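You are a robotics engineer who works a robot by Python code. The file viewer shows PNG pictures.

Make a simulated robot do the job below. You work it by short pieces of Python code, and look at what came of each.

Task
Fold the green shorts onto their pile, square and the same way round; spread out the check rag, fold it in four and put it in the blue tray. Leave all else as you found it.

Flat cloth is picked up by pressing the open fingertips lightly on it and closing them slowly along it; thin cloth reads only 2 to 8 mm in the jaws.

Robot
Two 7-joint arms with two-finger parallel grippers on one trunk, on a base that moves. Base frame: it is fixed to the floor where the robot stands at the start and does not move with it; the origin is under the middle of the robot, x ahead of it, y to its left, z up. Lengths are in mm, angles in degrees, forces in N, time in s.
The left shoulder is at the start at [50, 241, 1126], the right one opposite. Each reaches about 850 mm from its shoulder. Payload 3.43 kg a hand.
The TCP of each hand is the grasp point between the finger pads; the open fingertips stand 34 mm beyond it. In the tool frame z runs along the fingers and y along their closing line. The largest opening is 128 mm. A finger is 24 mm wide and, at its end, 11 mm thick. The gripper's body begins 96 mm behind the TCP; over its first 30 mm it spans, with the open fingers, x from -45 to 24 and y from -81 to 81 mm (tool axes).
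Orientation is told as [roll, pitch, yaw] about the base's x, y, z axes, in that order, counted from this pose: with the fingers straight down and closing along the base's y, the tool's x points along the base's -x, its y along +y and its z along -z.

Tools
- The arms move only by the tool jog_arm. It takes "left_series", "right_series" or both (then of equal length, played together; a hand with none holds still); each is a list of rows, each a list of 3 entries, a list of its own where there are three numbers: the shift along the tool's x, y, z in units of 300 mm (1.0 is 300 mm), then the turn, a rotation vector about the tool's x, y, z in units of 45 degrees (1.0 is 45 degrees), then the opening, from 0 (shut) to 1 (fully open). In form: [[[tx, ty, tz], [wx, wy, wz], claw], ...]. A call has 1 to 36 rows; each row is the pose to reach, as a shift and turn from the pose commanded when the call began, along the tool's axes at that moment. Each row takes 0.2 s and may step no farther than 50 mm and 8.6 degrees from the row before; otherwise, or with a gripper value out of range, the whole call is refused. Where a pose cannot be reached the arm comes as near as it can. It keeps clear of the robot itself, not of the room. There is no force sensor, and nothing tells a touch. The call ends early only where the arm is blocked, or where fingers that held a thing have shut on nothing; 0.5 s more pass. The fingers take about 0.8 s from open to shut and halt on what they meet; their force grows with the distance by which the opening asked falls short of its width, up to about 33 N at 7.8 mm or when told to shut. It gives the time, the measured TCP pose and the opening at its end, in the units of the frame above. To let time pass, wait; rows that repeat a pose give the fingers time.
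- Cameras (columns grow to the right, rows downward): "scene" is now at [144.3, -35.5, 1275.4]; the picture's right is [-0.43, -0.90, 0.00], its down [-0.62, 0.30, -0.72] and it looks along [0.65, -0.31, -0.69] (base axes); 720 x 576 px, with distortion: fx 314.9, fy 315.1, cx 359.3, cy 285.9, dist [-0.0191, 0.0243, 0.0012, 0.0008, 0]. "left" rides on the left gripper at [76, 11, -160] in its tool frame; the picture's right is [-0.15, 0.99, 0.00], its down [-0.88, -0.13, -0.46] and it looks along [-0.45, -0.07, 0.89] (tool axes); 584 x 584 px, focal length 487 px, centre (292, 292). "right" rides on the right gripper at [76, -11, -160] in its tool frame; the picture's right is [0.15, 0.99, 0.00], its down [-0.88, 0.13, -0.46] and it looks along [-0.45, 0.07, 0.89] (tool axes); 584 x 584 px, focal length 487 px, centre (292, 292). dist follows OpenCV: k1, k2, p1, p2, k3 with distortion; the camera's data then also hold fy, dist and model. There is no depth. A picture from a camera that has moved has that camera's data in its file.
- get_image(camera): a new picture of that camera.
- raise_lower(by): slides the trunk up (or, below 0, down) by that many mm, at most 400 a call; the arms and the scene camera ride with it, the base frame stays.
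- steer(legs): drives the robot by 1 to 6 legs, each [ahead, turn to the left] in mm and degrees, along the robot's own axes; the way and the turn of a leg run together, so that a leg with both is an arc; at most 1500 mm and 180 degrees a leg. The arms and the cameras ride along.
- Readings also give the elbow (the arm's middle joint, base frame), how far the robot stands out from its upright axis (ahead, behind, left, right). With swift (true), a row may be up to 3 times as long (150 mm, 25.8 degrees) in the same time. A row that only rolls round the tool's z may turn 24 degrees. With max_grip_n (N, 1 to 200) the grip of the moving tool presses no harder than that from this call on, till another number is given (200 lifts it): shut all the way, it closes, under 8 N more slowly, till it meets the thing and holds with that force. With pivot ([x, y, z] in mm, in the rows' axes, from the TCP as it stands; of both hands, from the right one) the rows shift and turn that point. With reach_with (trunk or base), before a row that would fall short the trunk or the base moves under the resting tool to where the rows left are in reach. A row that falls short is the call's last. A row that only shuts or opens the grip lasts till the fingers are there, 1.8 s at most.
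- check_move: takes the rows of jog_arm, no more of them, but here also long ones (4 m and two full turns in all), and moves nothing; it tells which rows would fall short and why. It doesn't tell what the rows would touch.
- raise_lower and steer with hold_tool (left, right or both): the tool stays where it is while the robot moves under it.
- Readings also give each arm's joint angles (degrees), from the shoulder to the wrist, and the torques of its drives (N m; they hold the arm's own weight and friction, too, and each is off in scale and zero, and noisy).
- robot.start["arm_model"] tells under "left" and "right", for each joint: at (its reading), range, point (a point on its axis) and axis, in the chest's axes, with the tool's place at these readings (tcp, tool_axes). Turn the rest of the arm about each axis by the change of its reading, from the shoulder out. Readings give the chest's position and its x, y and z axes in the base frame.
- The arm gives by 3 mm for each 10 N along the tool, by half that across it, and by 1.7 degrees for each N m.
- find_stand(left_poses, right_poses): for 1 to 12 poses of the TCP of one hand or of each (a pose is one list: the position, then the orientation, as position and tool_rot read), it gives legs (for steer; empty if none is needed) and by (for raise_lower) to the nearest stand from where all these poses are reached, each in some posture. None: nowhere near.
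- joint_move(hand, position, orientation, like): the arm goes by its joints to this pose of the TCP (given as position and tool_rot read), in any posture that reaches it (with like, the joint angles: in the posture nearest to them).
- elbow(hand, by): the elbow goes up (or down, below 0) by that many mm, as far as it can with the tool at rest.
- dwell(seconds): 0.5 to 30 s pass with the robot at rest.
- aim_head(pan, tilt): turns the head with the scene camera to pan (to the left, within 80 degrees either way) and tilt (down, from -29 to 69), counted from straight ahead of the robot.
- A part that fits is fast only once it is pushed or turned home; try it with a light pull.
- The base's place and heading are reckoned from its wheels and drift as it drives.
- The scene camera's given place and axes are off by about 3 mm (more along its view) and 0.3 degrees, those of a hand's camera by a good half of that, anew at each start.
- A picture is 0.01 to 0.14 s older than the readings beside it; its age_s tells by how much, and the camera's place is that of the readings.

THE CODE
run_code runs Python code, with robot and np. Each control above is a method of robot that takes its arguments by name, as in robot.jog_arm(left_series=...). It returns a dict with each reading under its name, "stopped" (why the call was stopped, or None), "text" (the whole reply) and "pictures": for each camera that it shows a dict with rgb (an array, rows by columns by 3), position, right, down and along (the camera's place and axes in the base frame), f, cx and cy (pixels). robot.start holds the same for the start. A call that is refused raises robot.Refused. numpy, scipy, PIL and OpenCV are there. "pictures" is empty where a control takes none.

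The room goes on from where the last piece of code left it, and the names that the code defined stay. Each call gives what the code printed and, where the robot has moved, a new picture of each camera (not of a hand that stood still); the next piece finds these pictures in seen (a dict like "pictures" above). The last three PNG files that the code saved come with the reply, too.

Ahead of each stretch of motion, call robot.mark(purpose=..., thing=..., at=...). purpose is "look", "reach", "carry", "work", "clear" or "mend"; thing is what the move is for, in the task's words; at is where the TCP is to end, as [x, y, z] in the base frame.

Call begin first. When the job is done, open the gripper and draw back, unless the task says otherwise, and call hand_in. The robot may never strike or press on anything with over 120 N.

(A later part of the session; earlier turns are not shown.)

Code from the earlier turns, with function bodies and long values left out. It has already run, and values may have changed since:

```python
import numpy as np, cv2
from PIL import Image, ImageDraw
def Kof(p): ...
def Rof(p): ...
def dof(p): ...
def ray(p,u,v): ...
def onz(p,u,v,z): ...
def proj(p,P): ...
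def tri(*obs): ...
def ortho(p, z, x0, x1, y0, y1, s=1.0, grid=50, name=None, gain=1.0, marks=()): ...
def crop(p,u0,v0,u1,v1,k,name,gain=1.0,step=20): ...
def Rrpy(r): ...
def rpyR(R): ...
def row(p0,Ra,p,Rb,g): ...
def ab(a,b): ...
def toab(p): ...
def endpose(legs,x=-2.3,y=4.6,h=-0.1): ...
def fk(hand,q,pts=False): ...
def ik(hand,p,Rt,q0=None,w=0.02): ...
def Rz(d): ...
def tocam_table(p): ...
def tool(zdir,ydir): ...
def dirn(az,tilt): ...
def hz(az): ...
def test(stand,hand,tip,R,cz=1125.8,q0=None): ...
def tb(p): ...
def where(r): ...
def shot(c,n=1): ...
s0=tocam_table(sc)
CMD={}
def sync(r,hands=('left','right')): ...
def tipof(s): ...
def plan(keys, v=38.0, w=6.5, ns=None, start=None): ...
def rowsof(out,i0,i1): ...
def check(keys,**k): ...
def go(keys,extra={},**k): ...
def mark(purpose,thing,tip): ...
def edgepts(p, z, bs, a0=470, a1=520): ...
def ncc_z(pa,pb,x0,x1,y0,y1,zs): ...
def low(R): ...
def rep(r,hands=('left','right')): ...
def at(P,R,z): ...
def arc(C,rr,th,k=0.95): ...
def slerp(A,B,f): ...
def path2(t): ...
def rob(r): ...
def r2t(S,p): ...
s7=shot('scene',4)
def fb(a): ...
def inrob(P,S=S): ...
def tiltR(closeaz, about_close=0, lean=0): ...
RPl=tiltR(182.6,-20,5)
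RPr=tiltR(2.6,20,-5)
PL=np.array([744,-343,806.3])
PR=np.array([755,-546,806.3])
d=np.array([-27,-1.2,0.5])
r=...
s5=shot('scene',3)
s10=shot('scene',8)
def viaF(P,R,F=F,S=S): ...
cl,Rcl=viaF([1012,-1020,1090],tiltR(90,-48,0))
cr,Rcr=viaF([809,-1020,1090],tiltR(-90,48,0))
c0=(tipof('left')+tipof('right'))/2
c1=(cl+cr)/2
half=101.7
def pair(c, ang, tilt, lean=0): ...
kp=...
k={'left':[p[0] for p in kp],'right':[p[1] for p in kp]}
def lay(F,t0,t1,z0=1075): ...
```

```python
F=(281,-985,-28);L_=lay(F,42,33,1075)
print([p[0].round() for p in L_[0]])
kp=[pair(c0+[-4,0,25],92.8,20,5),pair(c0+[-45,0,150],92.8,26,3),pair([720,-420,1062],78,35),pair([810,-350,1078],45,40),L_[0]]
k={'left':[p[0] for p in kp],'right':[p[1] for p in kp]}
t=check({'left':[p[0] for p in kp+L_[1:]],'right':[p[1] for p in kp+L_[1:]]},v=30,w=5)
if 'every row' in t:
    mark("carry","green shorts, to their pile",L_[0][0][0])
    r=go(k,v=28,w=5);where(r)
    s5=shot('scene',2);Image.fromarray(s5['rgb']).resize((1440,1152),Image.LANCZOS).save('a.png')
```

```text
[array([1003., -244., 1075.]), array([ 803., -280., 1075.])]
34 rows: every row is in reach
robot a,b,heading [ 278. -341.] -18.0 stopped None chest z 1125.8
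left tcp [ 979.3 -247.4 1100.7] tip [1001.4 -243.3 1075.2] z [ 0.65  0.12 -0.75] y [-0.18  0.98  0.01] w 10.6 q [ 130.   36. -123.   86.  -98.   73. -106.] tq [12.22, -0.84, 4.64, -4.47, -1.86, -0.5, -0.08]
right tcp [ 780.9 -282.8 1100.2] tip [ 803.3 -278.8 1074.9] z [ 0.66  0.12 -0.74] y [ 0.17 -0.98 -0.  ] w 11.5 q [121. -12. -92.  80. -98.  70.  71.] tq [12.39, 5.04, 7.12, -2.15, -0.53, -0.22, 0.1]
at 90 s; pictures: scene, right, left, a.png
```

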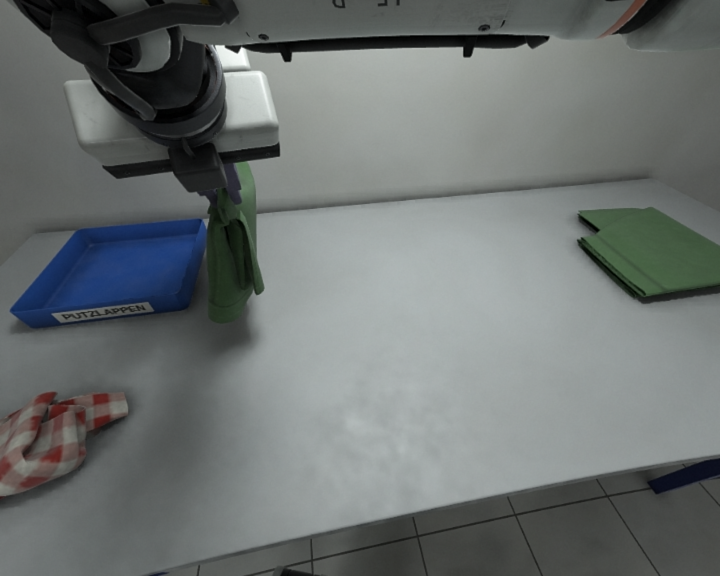

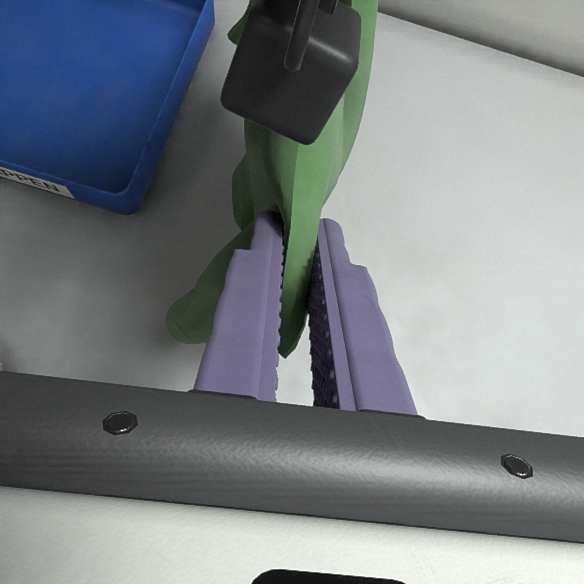

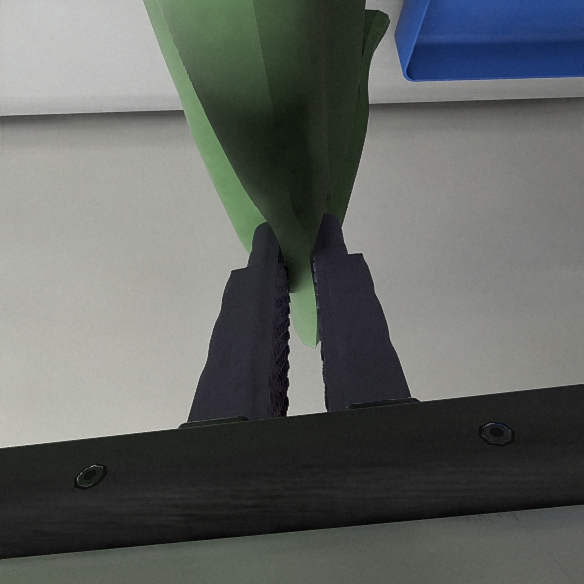

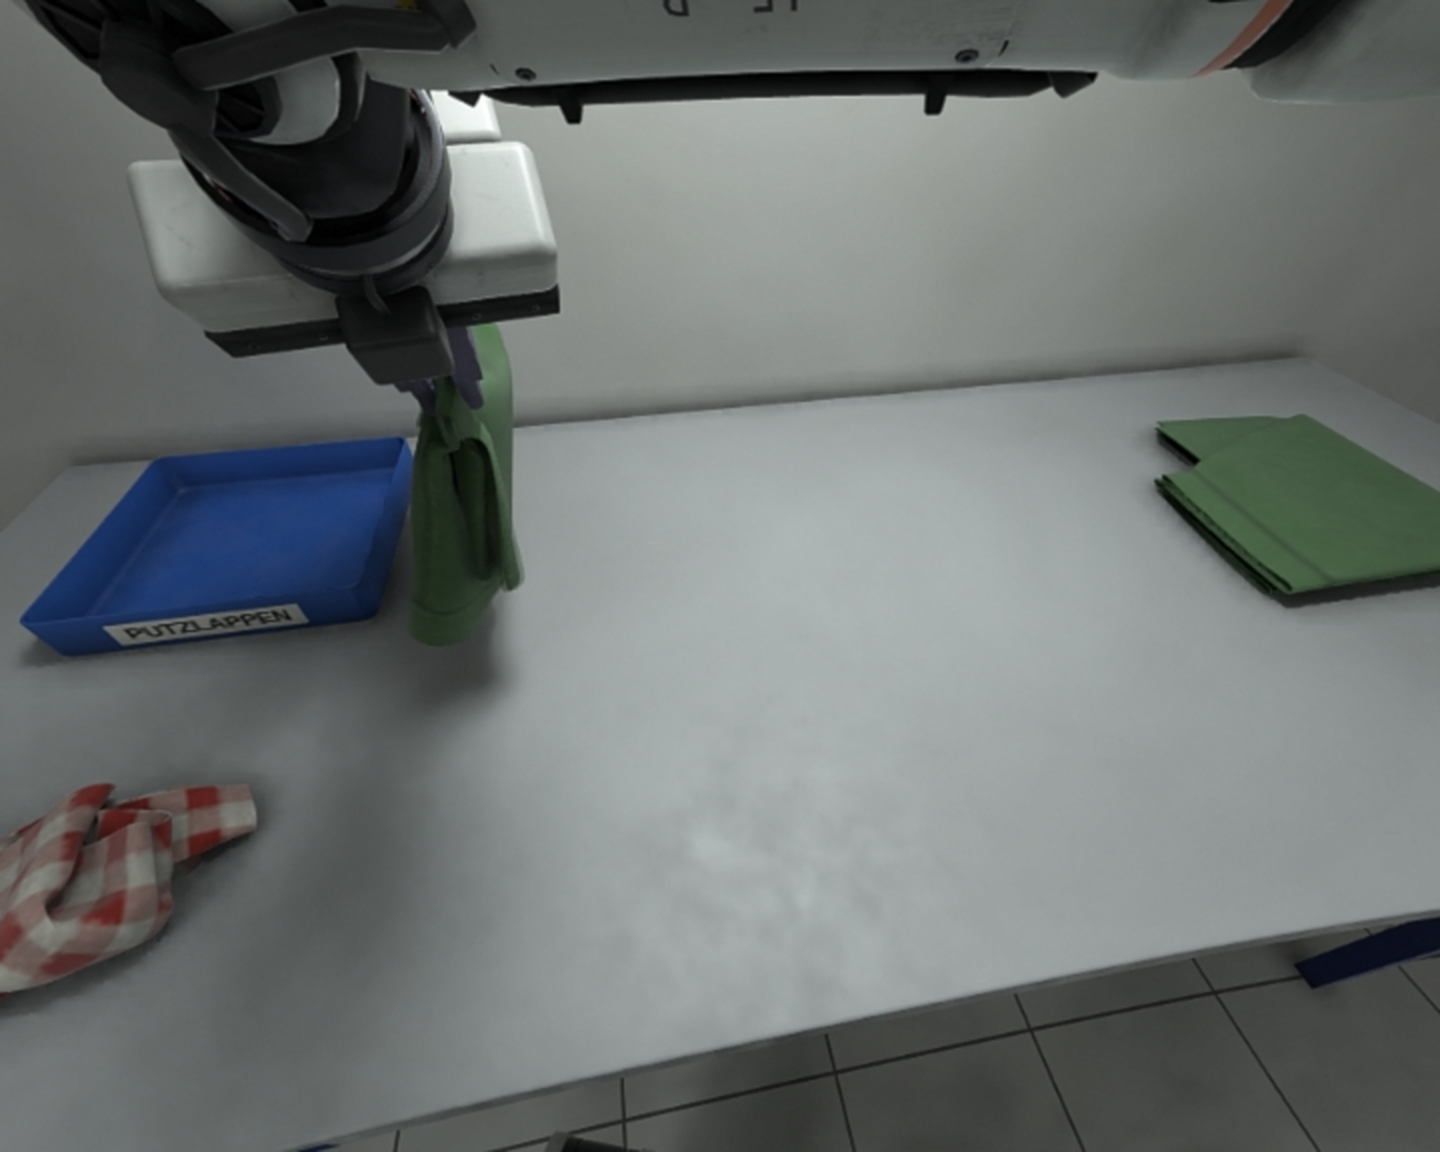

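```python
o,dd=ray(s5,222,321);print([(o+dd*(a-o[0])/dd[0]).round() for a in(740,760,780)])
mark("carry","green shorts, to their pile",[989,-1015,1100])
r=robot.steer(legs=[[0,-71.7],[644,0],[0,61.7]]);where(r);sync(r)
s11=shot('scene',6);Image.fromarray(s11['rgb']).resize((1440,1152),Image.LANCZOS).save('a.png')
ortho(s11,820,650,1150,-1450,-900,2,50,'b.png',1.4);
```

```text
[array([ 740., -235.,  917.]), array([ 760., -226.,  894.]), array([ 780., -217.,  872.])]
robot a,b,heading [ 279. -987.] -28.2 stopped None chest z 1125.9
left tcp [  987.7 -1014.8  1100.3] tip [ 1010.3 -1014.8  1074.9] z [ 0.67 -0.   -0.75] y [0.01 1.   0.01] w 9.9 q [ 130.   36. -123.   86.  -98.   72. -106.] tq [11.99, -1.5, 4.72, -4.58, -1.55, -0.3, 0.08]
right tcp [  785.9 -1014.5  1100.6] tip [  808.6 -1014.6  1075.3] z [ 0.67 -0.   -0.74] y [-0.01 -1.   -0.01] w 10.6 q [121. -12. -92.  80. -98.  70.  71.] tq [11.91, 5.1, 6.94, -2.31, -0.51, -0.31, -0.06]
at 100 s; pictures: scene, right, left, a.png, b.png
```

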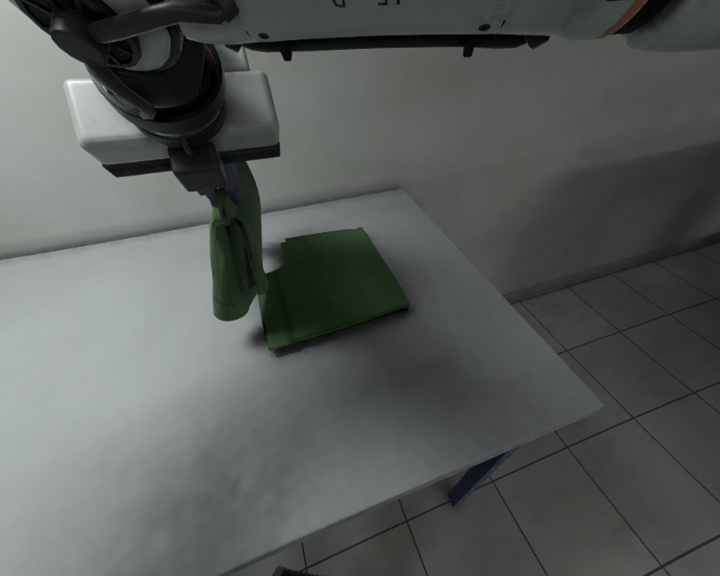

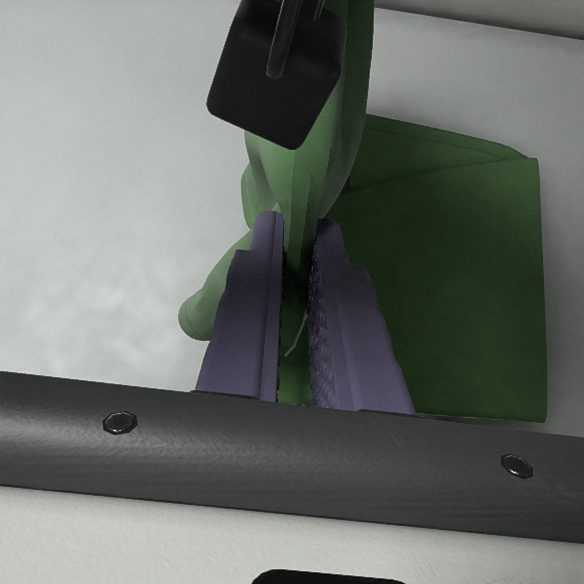

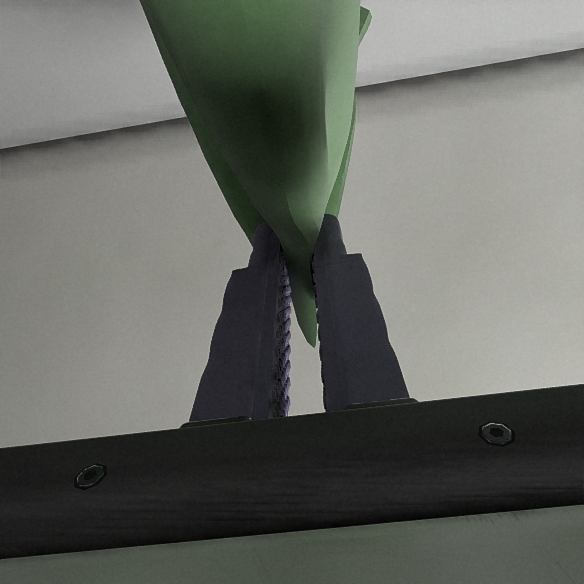

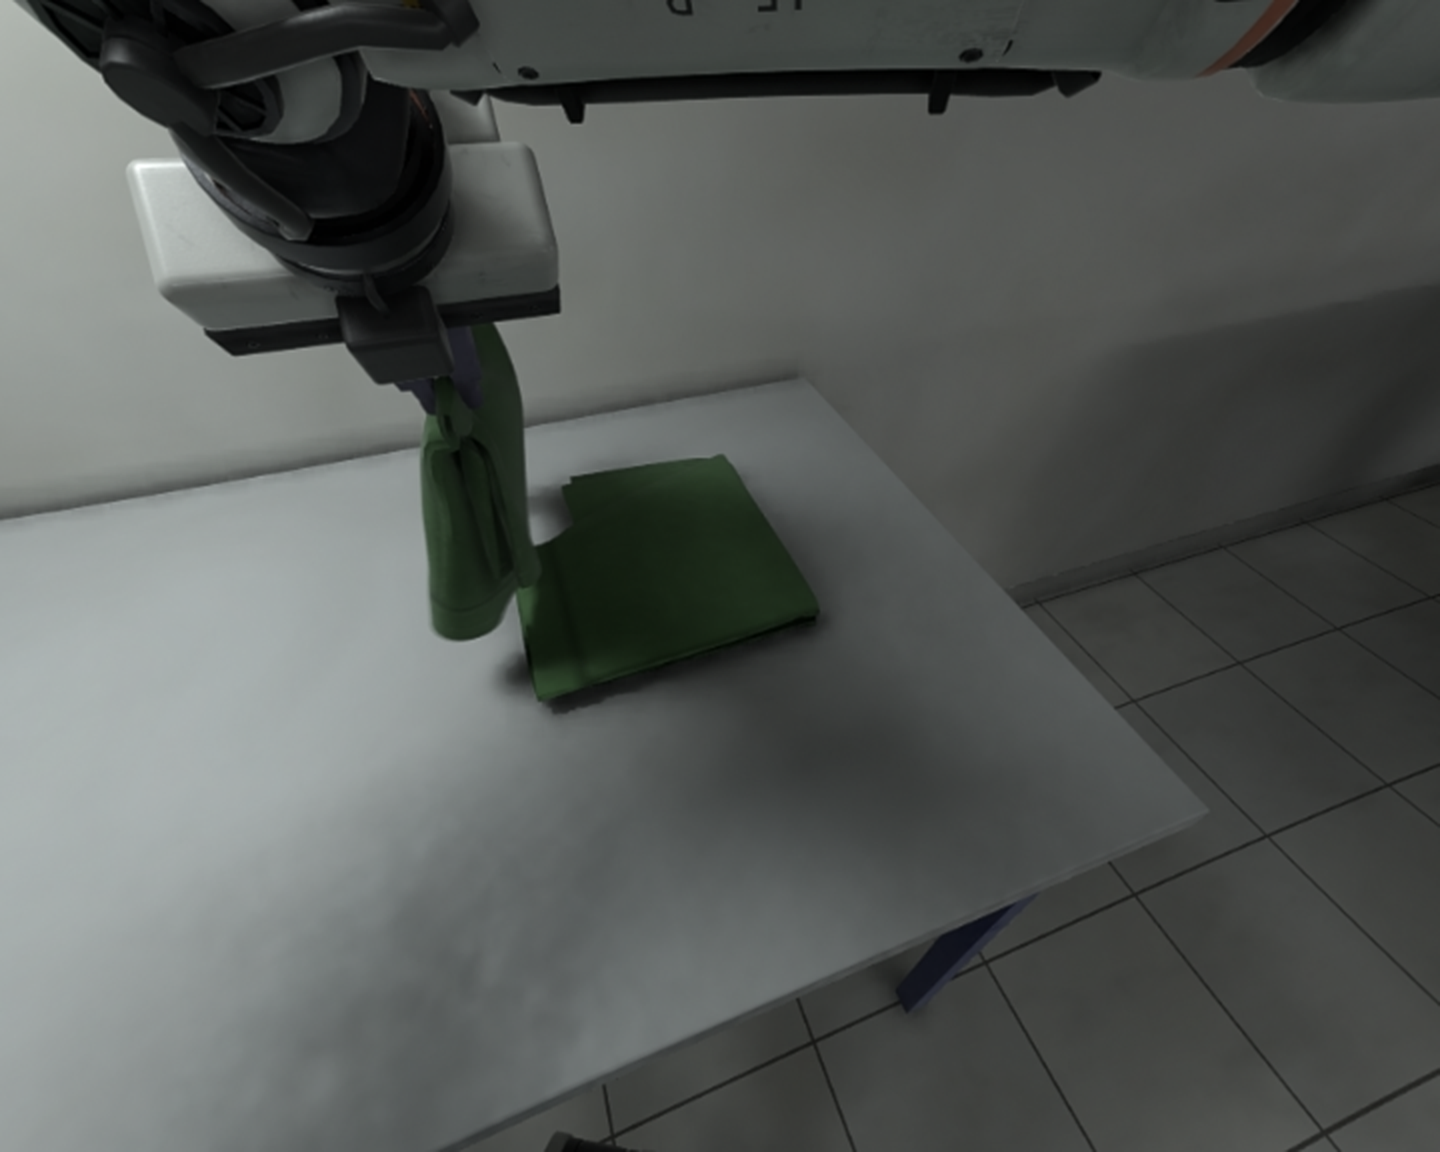

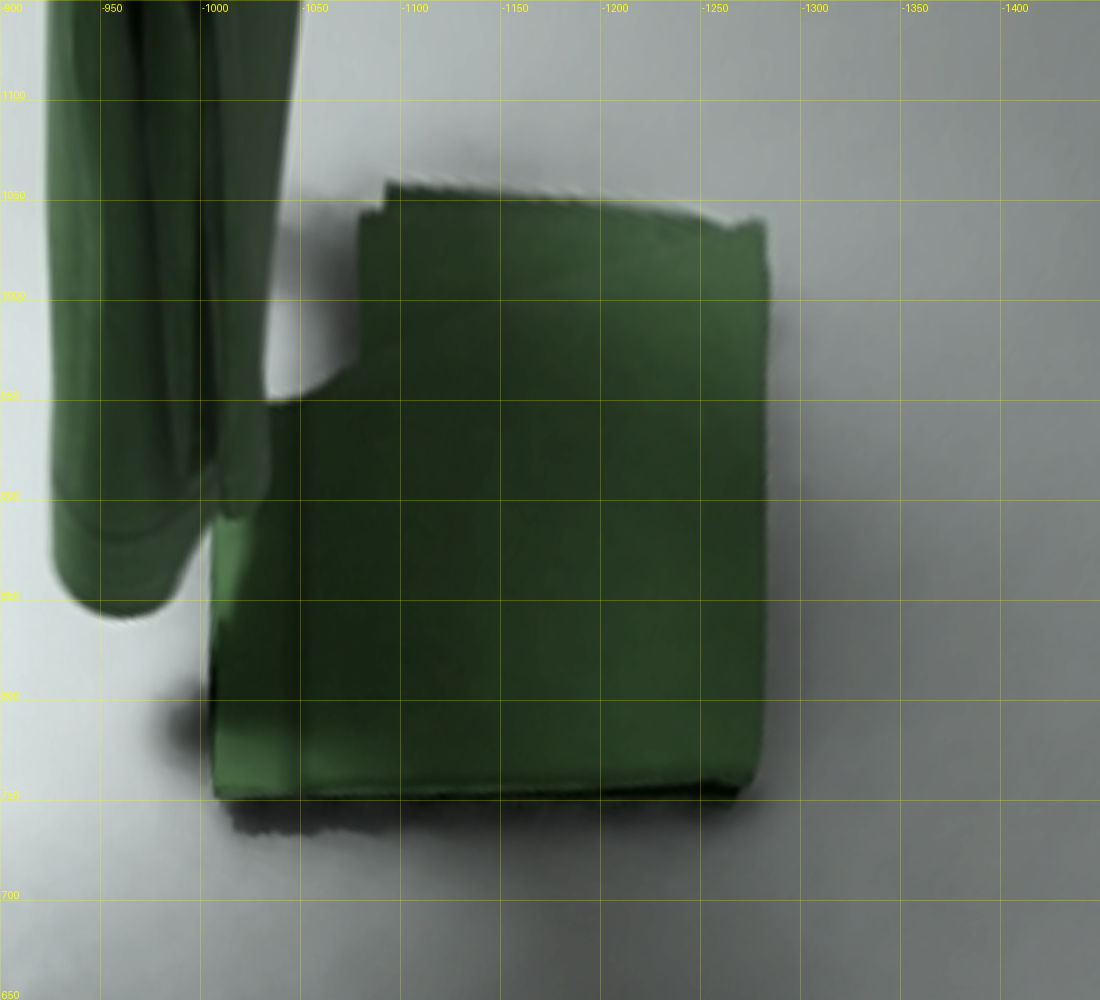

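```python
r11=shot('right',6);s11=shot('scene',8)
crop(s11,200,210,430,370,6,'a.png',2.2,10);crop(r11,330,90,584,440,3,'b.png',2.2,20)
print('far',tri((r11,538,159),(s11,361,228)),'near',tri((r11,545.5,420),(s11,409,305.5)))
print('near waist',tri((s11,269.5,348.5),(s7,568.5,286.5)), 'fold near',tri((s11,409,305.5),(s7,661,261)))
```

```text
far (array([ 1036.44842799, -1282.53398013,   819.27257296]), [2.321117401385432, 2.32111740138607]) near (array([  761.09741492, -1278.88013402,   820.93546834]), [3.6963145000593682, 3.6963145000592])
near waist (array([  753.17225337, -1008.693577  ,   820.4716853 ]), [1.0177794884578917, 1.0177794884575462]) fold near (array([  757.50727982, -1272.91632741,   825.47944462]), [1.4809875002737312, 1.480987500273877])
at 102 s; pictures: a.png, b.png
```

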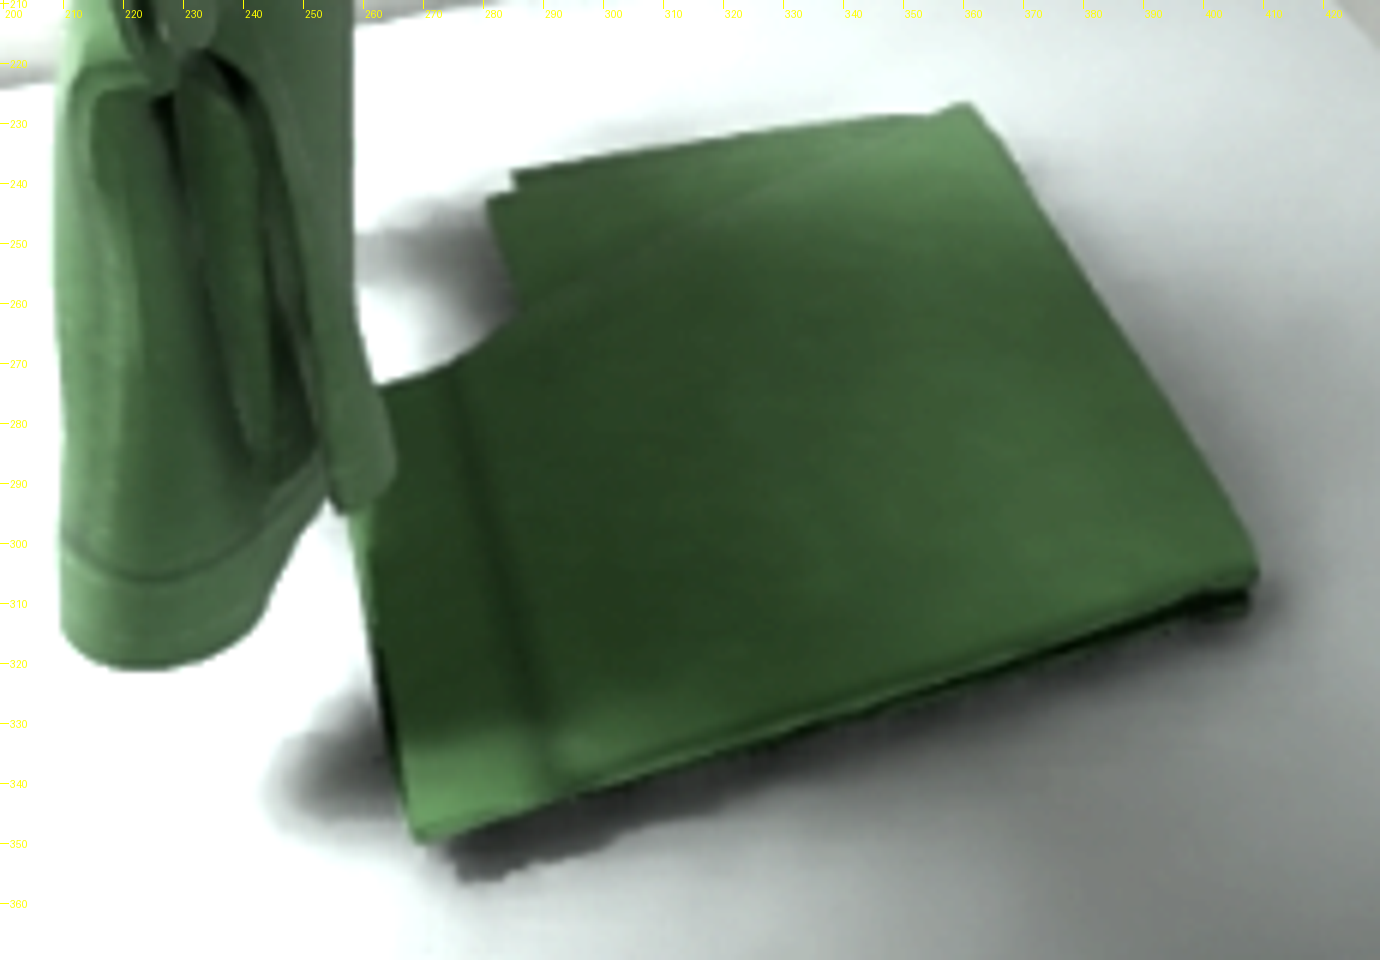

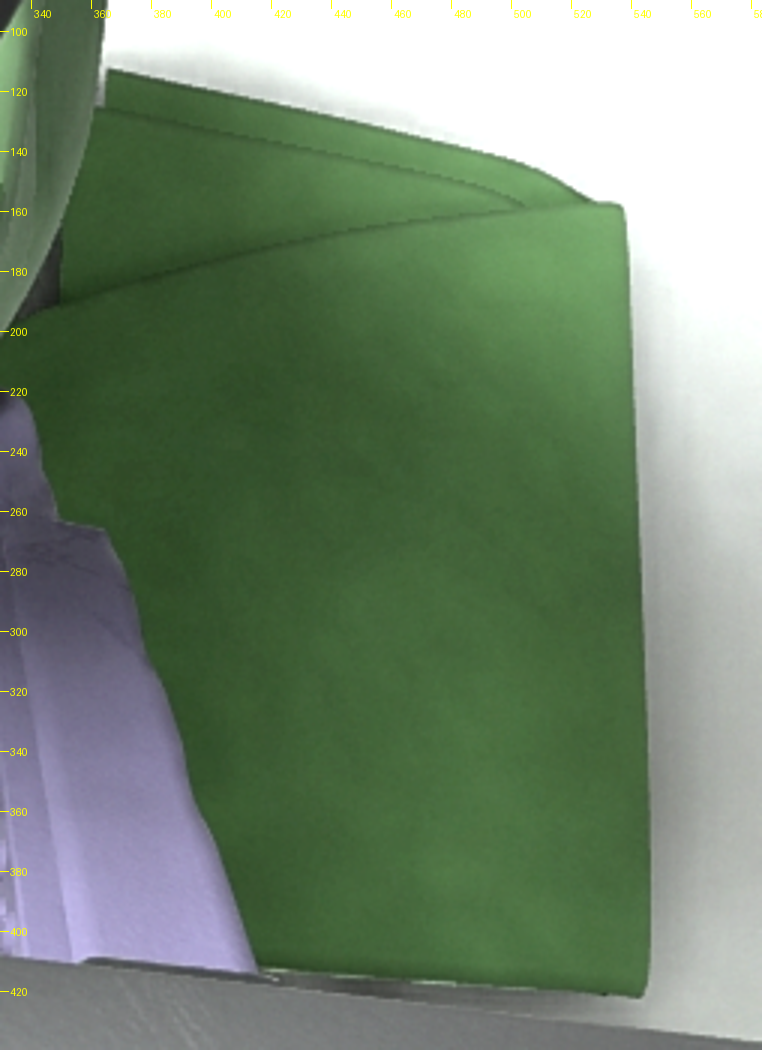

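```python
ca=901
for te,ln in((30,6),(33,6),(36,6)):
    kp=[pair([ca+4,-1020,1020],0,38),pair([ca+2,-1052,965],0,35),pair([ca,-1110,905],0,32,2),pair([ca,-1170,860],0,te,4),pair([ca,-1224,841],0,te,ln)]
    k={'left':[p[0] for p in kp],'right':[p[1] for p in kp]}
    t=check(k,v=22)
    if 'every row' in t: break
print(te)
if 'every row' in t:
    mark("carry","green shorts, onto their pile",[985,-1228,870])
    r=go(k,v=22);where(r)
    s12=shot('scene',4);r12=shot('right',3);crop(s12,200,160,480,400,5,'a.png',2,20)
    ortho(s12,832,650,1150,-1450,-900,2,50,'b.png',1.6);
```

```text
16 rows: left hand would fall short: row 16 (row 16: the arm is stretched; short by 18.0 mm and 1.0 degrees; no clear posture reaches the last pose from here; it does with the base 200.0 mm ahead and 0.0 to the left; it does with the tool turned by [-25.0, 6.0, -15.0] degrees about the base axes; with reach_with the robot looks for a place from which the rows are in reach)
16 rows: left hand would fall short: row 16 (row 16: the arm is stretched; short by 8.0 mm and 0.0 degrees; no clear posture reaches the last pose from here; it does with the base 200.0 mm ahead and 0.0 to the left; it does with the tool turned by [-10.0, -8.0, -7.0] degrees about the base axes; with reach_with the robot looks for a place from which the rows are in reach)
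16 rows: every row is in reach
36
robot a,b,heading [ 279. -987.] -28.2 stopped None chest z 1126.2
left tcp [  982.7 -1222.4   876.4] tip [ 1003.  -1219.3   849.3] z [ 0.6   0.09 -0.8 ] y [-0.05  1.    0.07] w 10.6 q [  89.  -12. -122.   18.  -96.   66. -111.] tq [10.3, -1.16, 2.33, -0.41, 1.12, -1.71, 0.26]
right tcp [  779.3 -1222.3   874.4] tip [  799.5 -1219.1   847.3] z [ 0.6   0.09 -0.8 ] y [ 0.06 -1.   -0.08] w 10.9 q [  99.   19. -112.   96. -115.   43.   63.] tq [10.98, 1.67, 1.75, -1.0, 0.11, 1.6, -0.08]
at 106 s; pictures: scene, right, left, a.png, b.png
```

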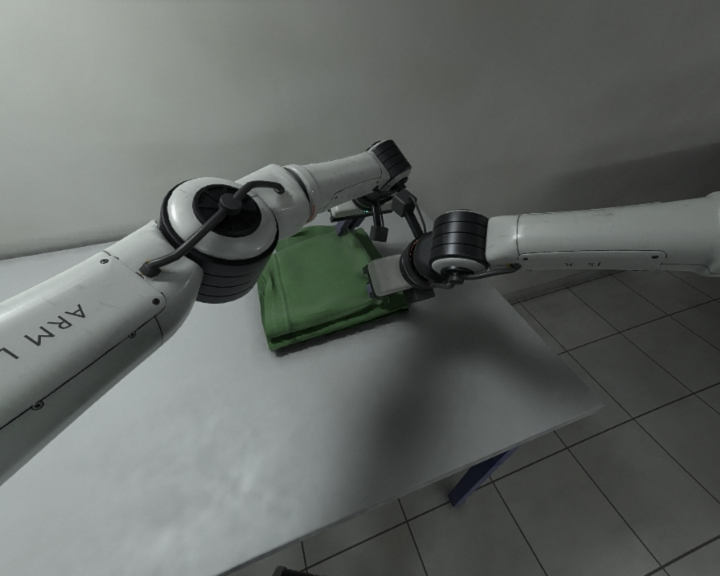

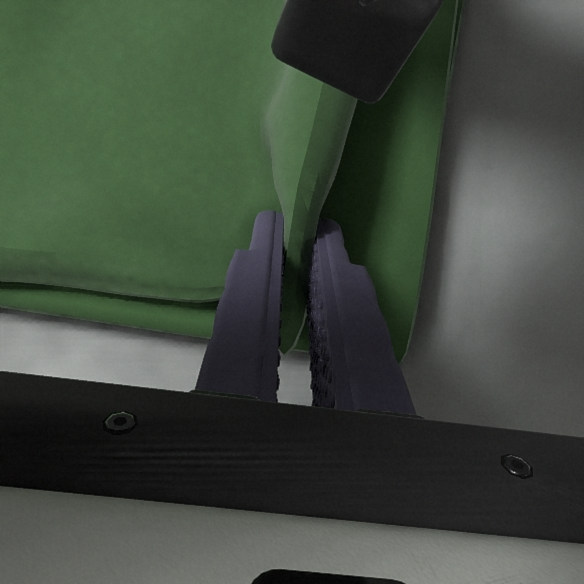

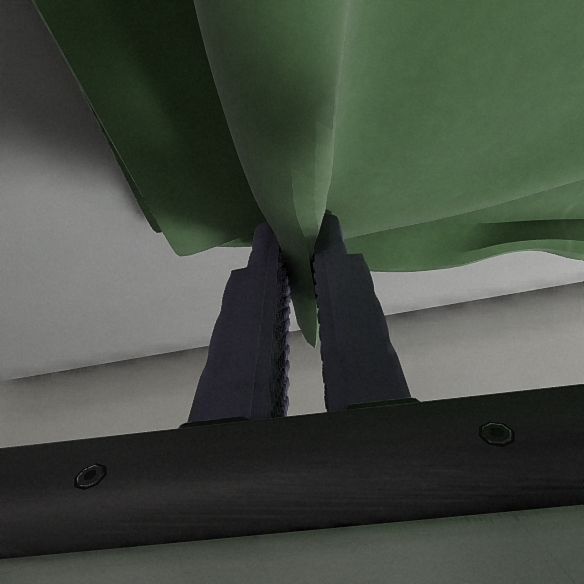

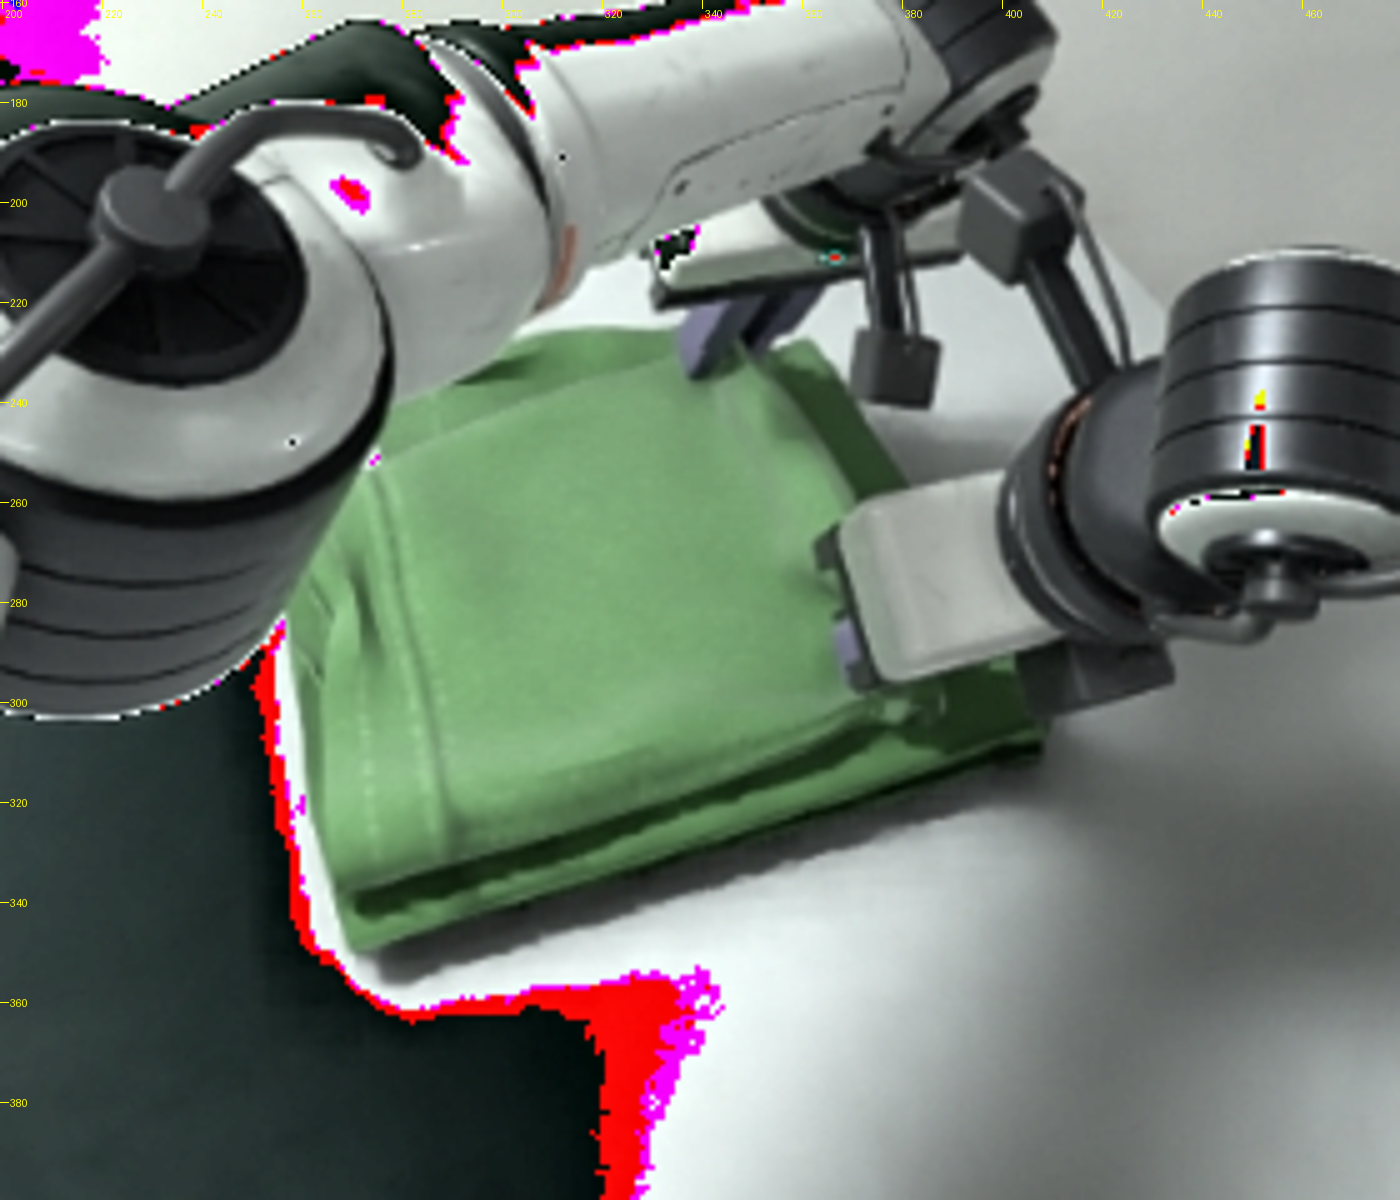

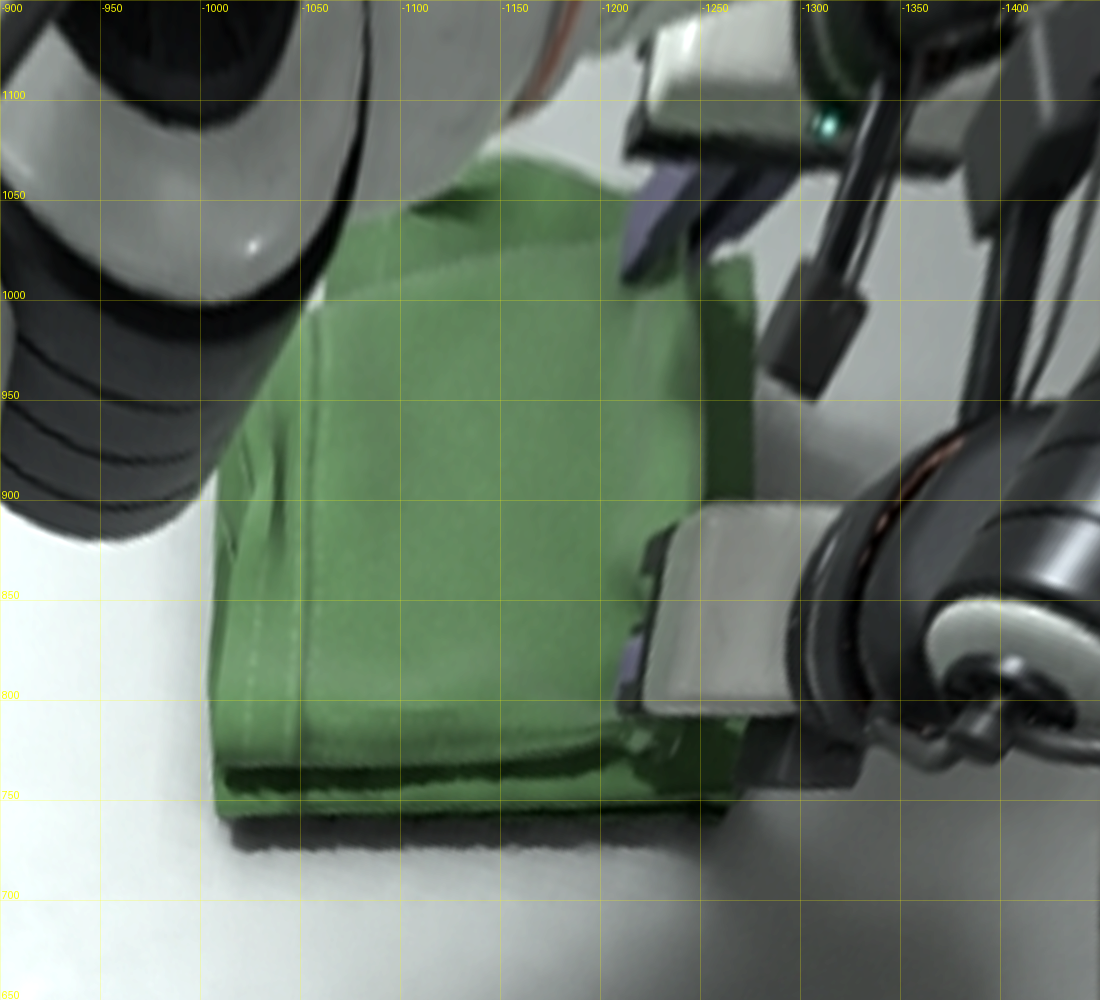

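```python
l12=shot('left',3)
ortho(r12,830,700,950,-1330,-1020,3,50,'a.png',1.6);ortho(l12,830,850,1150,-1330,-1000,3,50,'b.png',1.6);
```

```text
at 106 s; pictures: a.png, b.png
```

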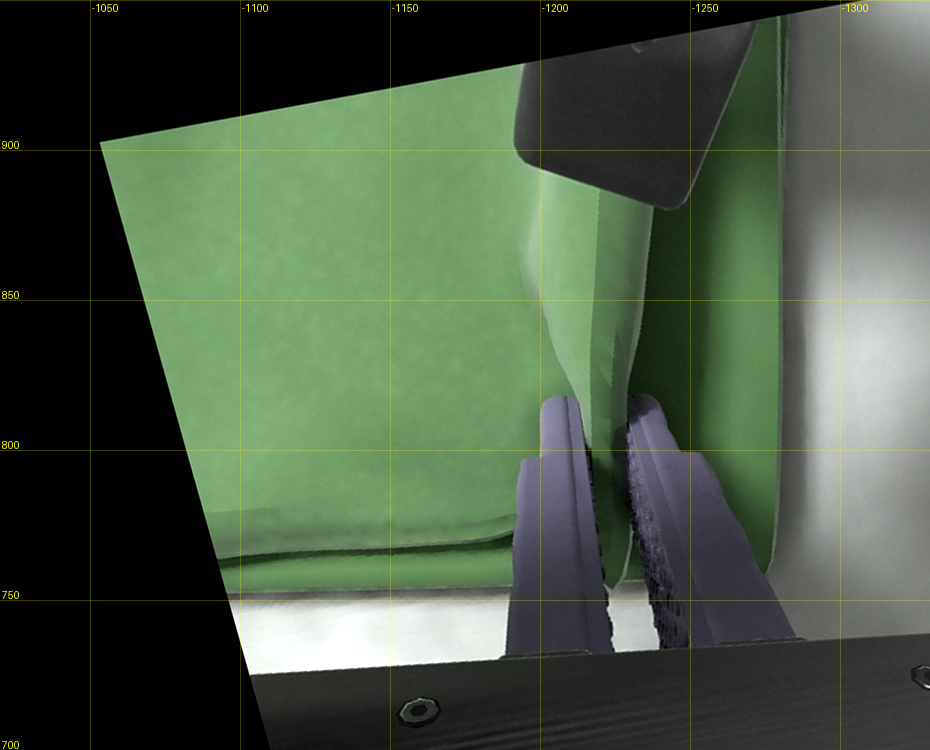

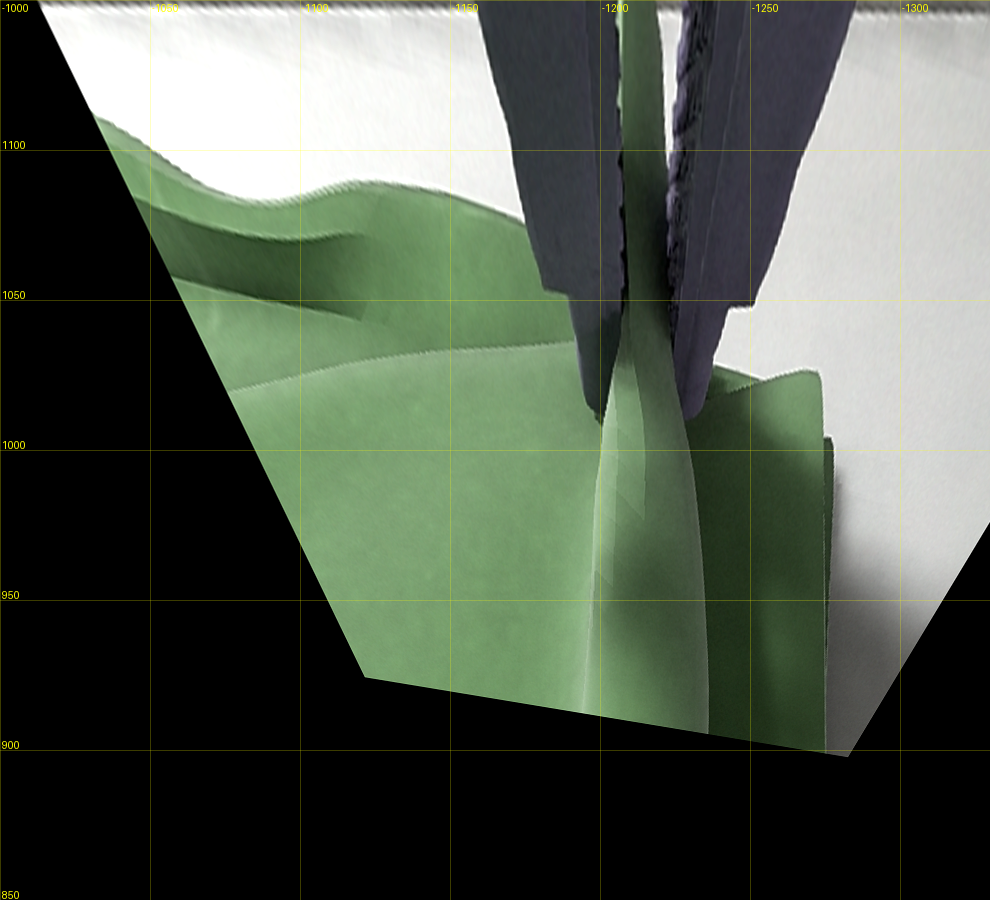

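```python
def pg(p,g): return [(x[0],x[1],g) for x in p]
kp=[pair([899,-1222,858],0,36,6),pair([889,-1222,860],0,36,6)]
kq=[pg(pair([889,-1238,863],0,38,0),70),pg(pair([875,-1236,900],0,40,0),75)]
t=check({'left':[p[0] for p in kp+kq],'right':[p[1] for p in kp+kq]},ns=[2,2,5,2])
if 'every row' in t:
    mark("carry","green shorts, square on their pile",[970,-1225,887])
    r=go({'left':[p[0] for p in kp],'right':[p[1] for p in kp]},ns=[2,2])
    mark("clear","green shorts",[955,-1236,926])
    r=go({'left':[p[0] for p in kq],'right':[p[1] for p in kq]},ns=[5,2]);where(r)
    s12=shot('scene',4);r12=shot('right',3);l12=shot('left',3);crop(s12,200,160,480,400,5,'a.png',1.5,20)
```

```text
11 rows: every row is in reach
robot a,b,heading [ 279. -987.] -28.2 stopped None chest z 1126.7
left tcp [  955.1 -1235.1   926.2] tip [  977.  -1235.1   900.2] z [ 0.64  0.   -0.76] y [-0.  1. -0.] w 75.2 q [ 102.   -2. -123.   49. -100.   66.  -94.] tq [15.46, 0.88, 3.48, -3.99, -0.6, 0.01, -0.06]
right tcp [  751.3 -1235.8   927. ] tip [  773.2 -1235.9   900.9] z [ 0.64 -0.   -0.77] y [-0. -1.  0.] w 75.5 q [ 106.   23. -112.  108. -120.   52.   72.] tq [13.12, -0.21, 6.52, -1.48, -0.45, -0.33, -0.03]
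at 109 s; pictures: scene, right, left, a.png
```

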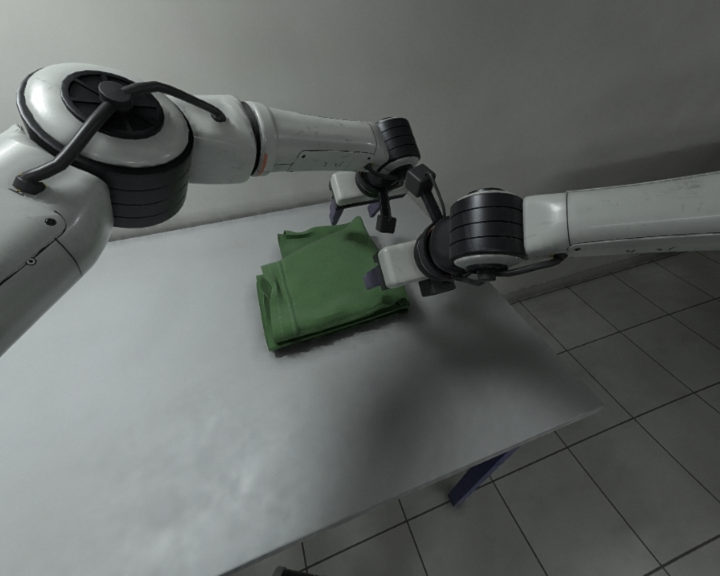

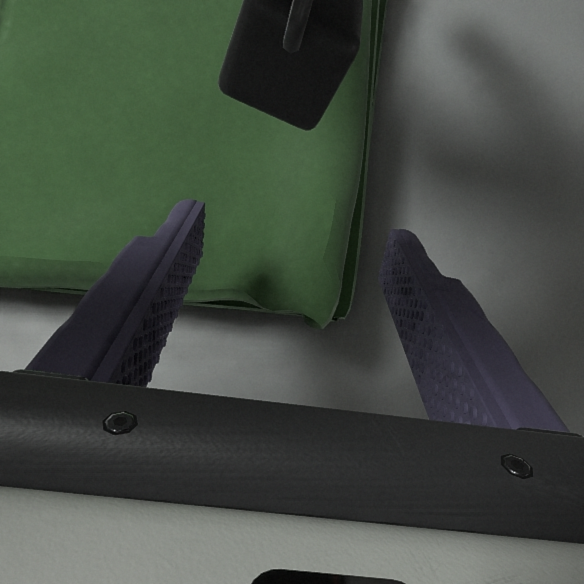

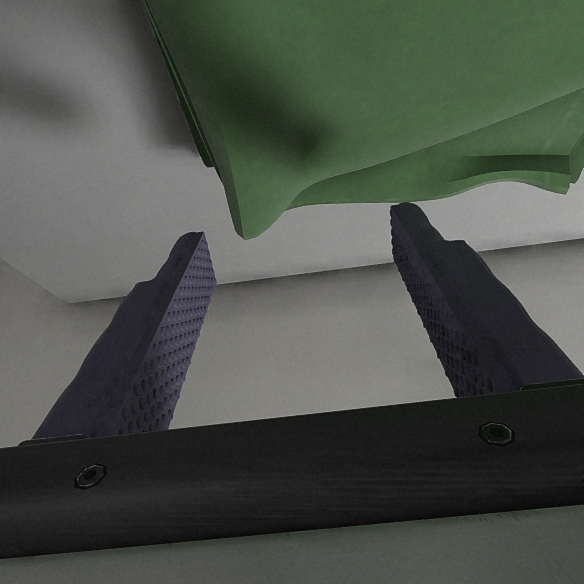

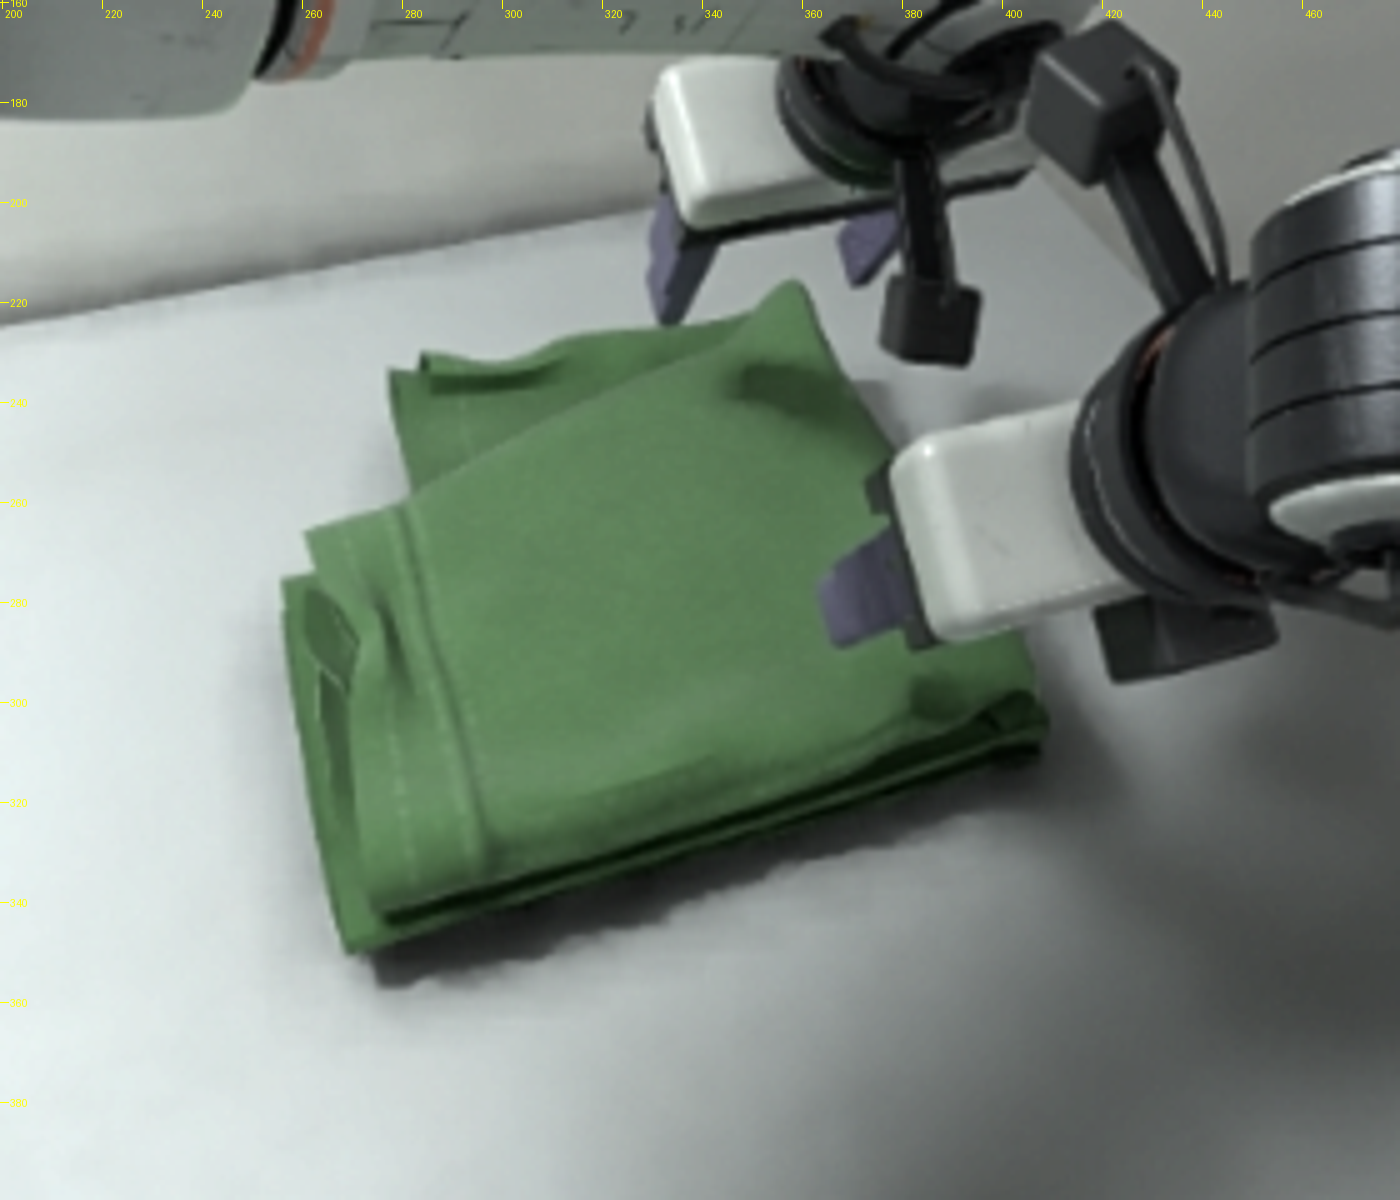

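```python
S=rob(r)
Rl=tool(Rz(S[2])@dirn(0,10),hz(S[2]+90+45));Rr=tool(Rz(S[2])@dirn(0,10),hz(S[2]+90-110))
k={'left':[([900,-1080,960],slerp(CMD['left'][1],Rl,.4),70),(r2t(S,[400,400,960]),Rl,60)],
   'right':[([660,-1320,950],slerp(CMD['right'][1],Rr,.4),70),(r2t(S,[420,-260,960]),Rr,60)]}
t=check(k,v=42)
if 'every row' in t:
    mark("clear","green shorts",r2t(S,[400,400,994]))
    r=go(k,v=42)
    s13=shot('scene',8);crop(s13,220,190,450,380,6,'a.png',1.5,20);ortho(s13,838,680,1120,-1380,-940,2.2,50,'b.png',1.5)
```

```text
11 rows: every row is in reach
at 112 s; pictures: scene, right, left, a.png, b.png
```

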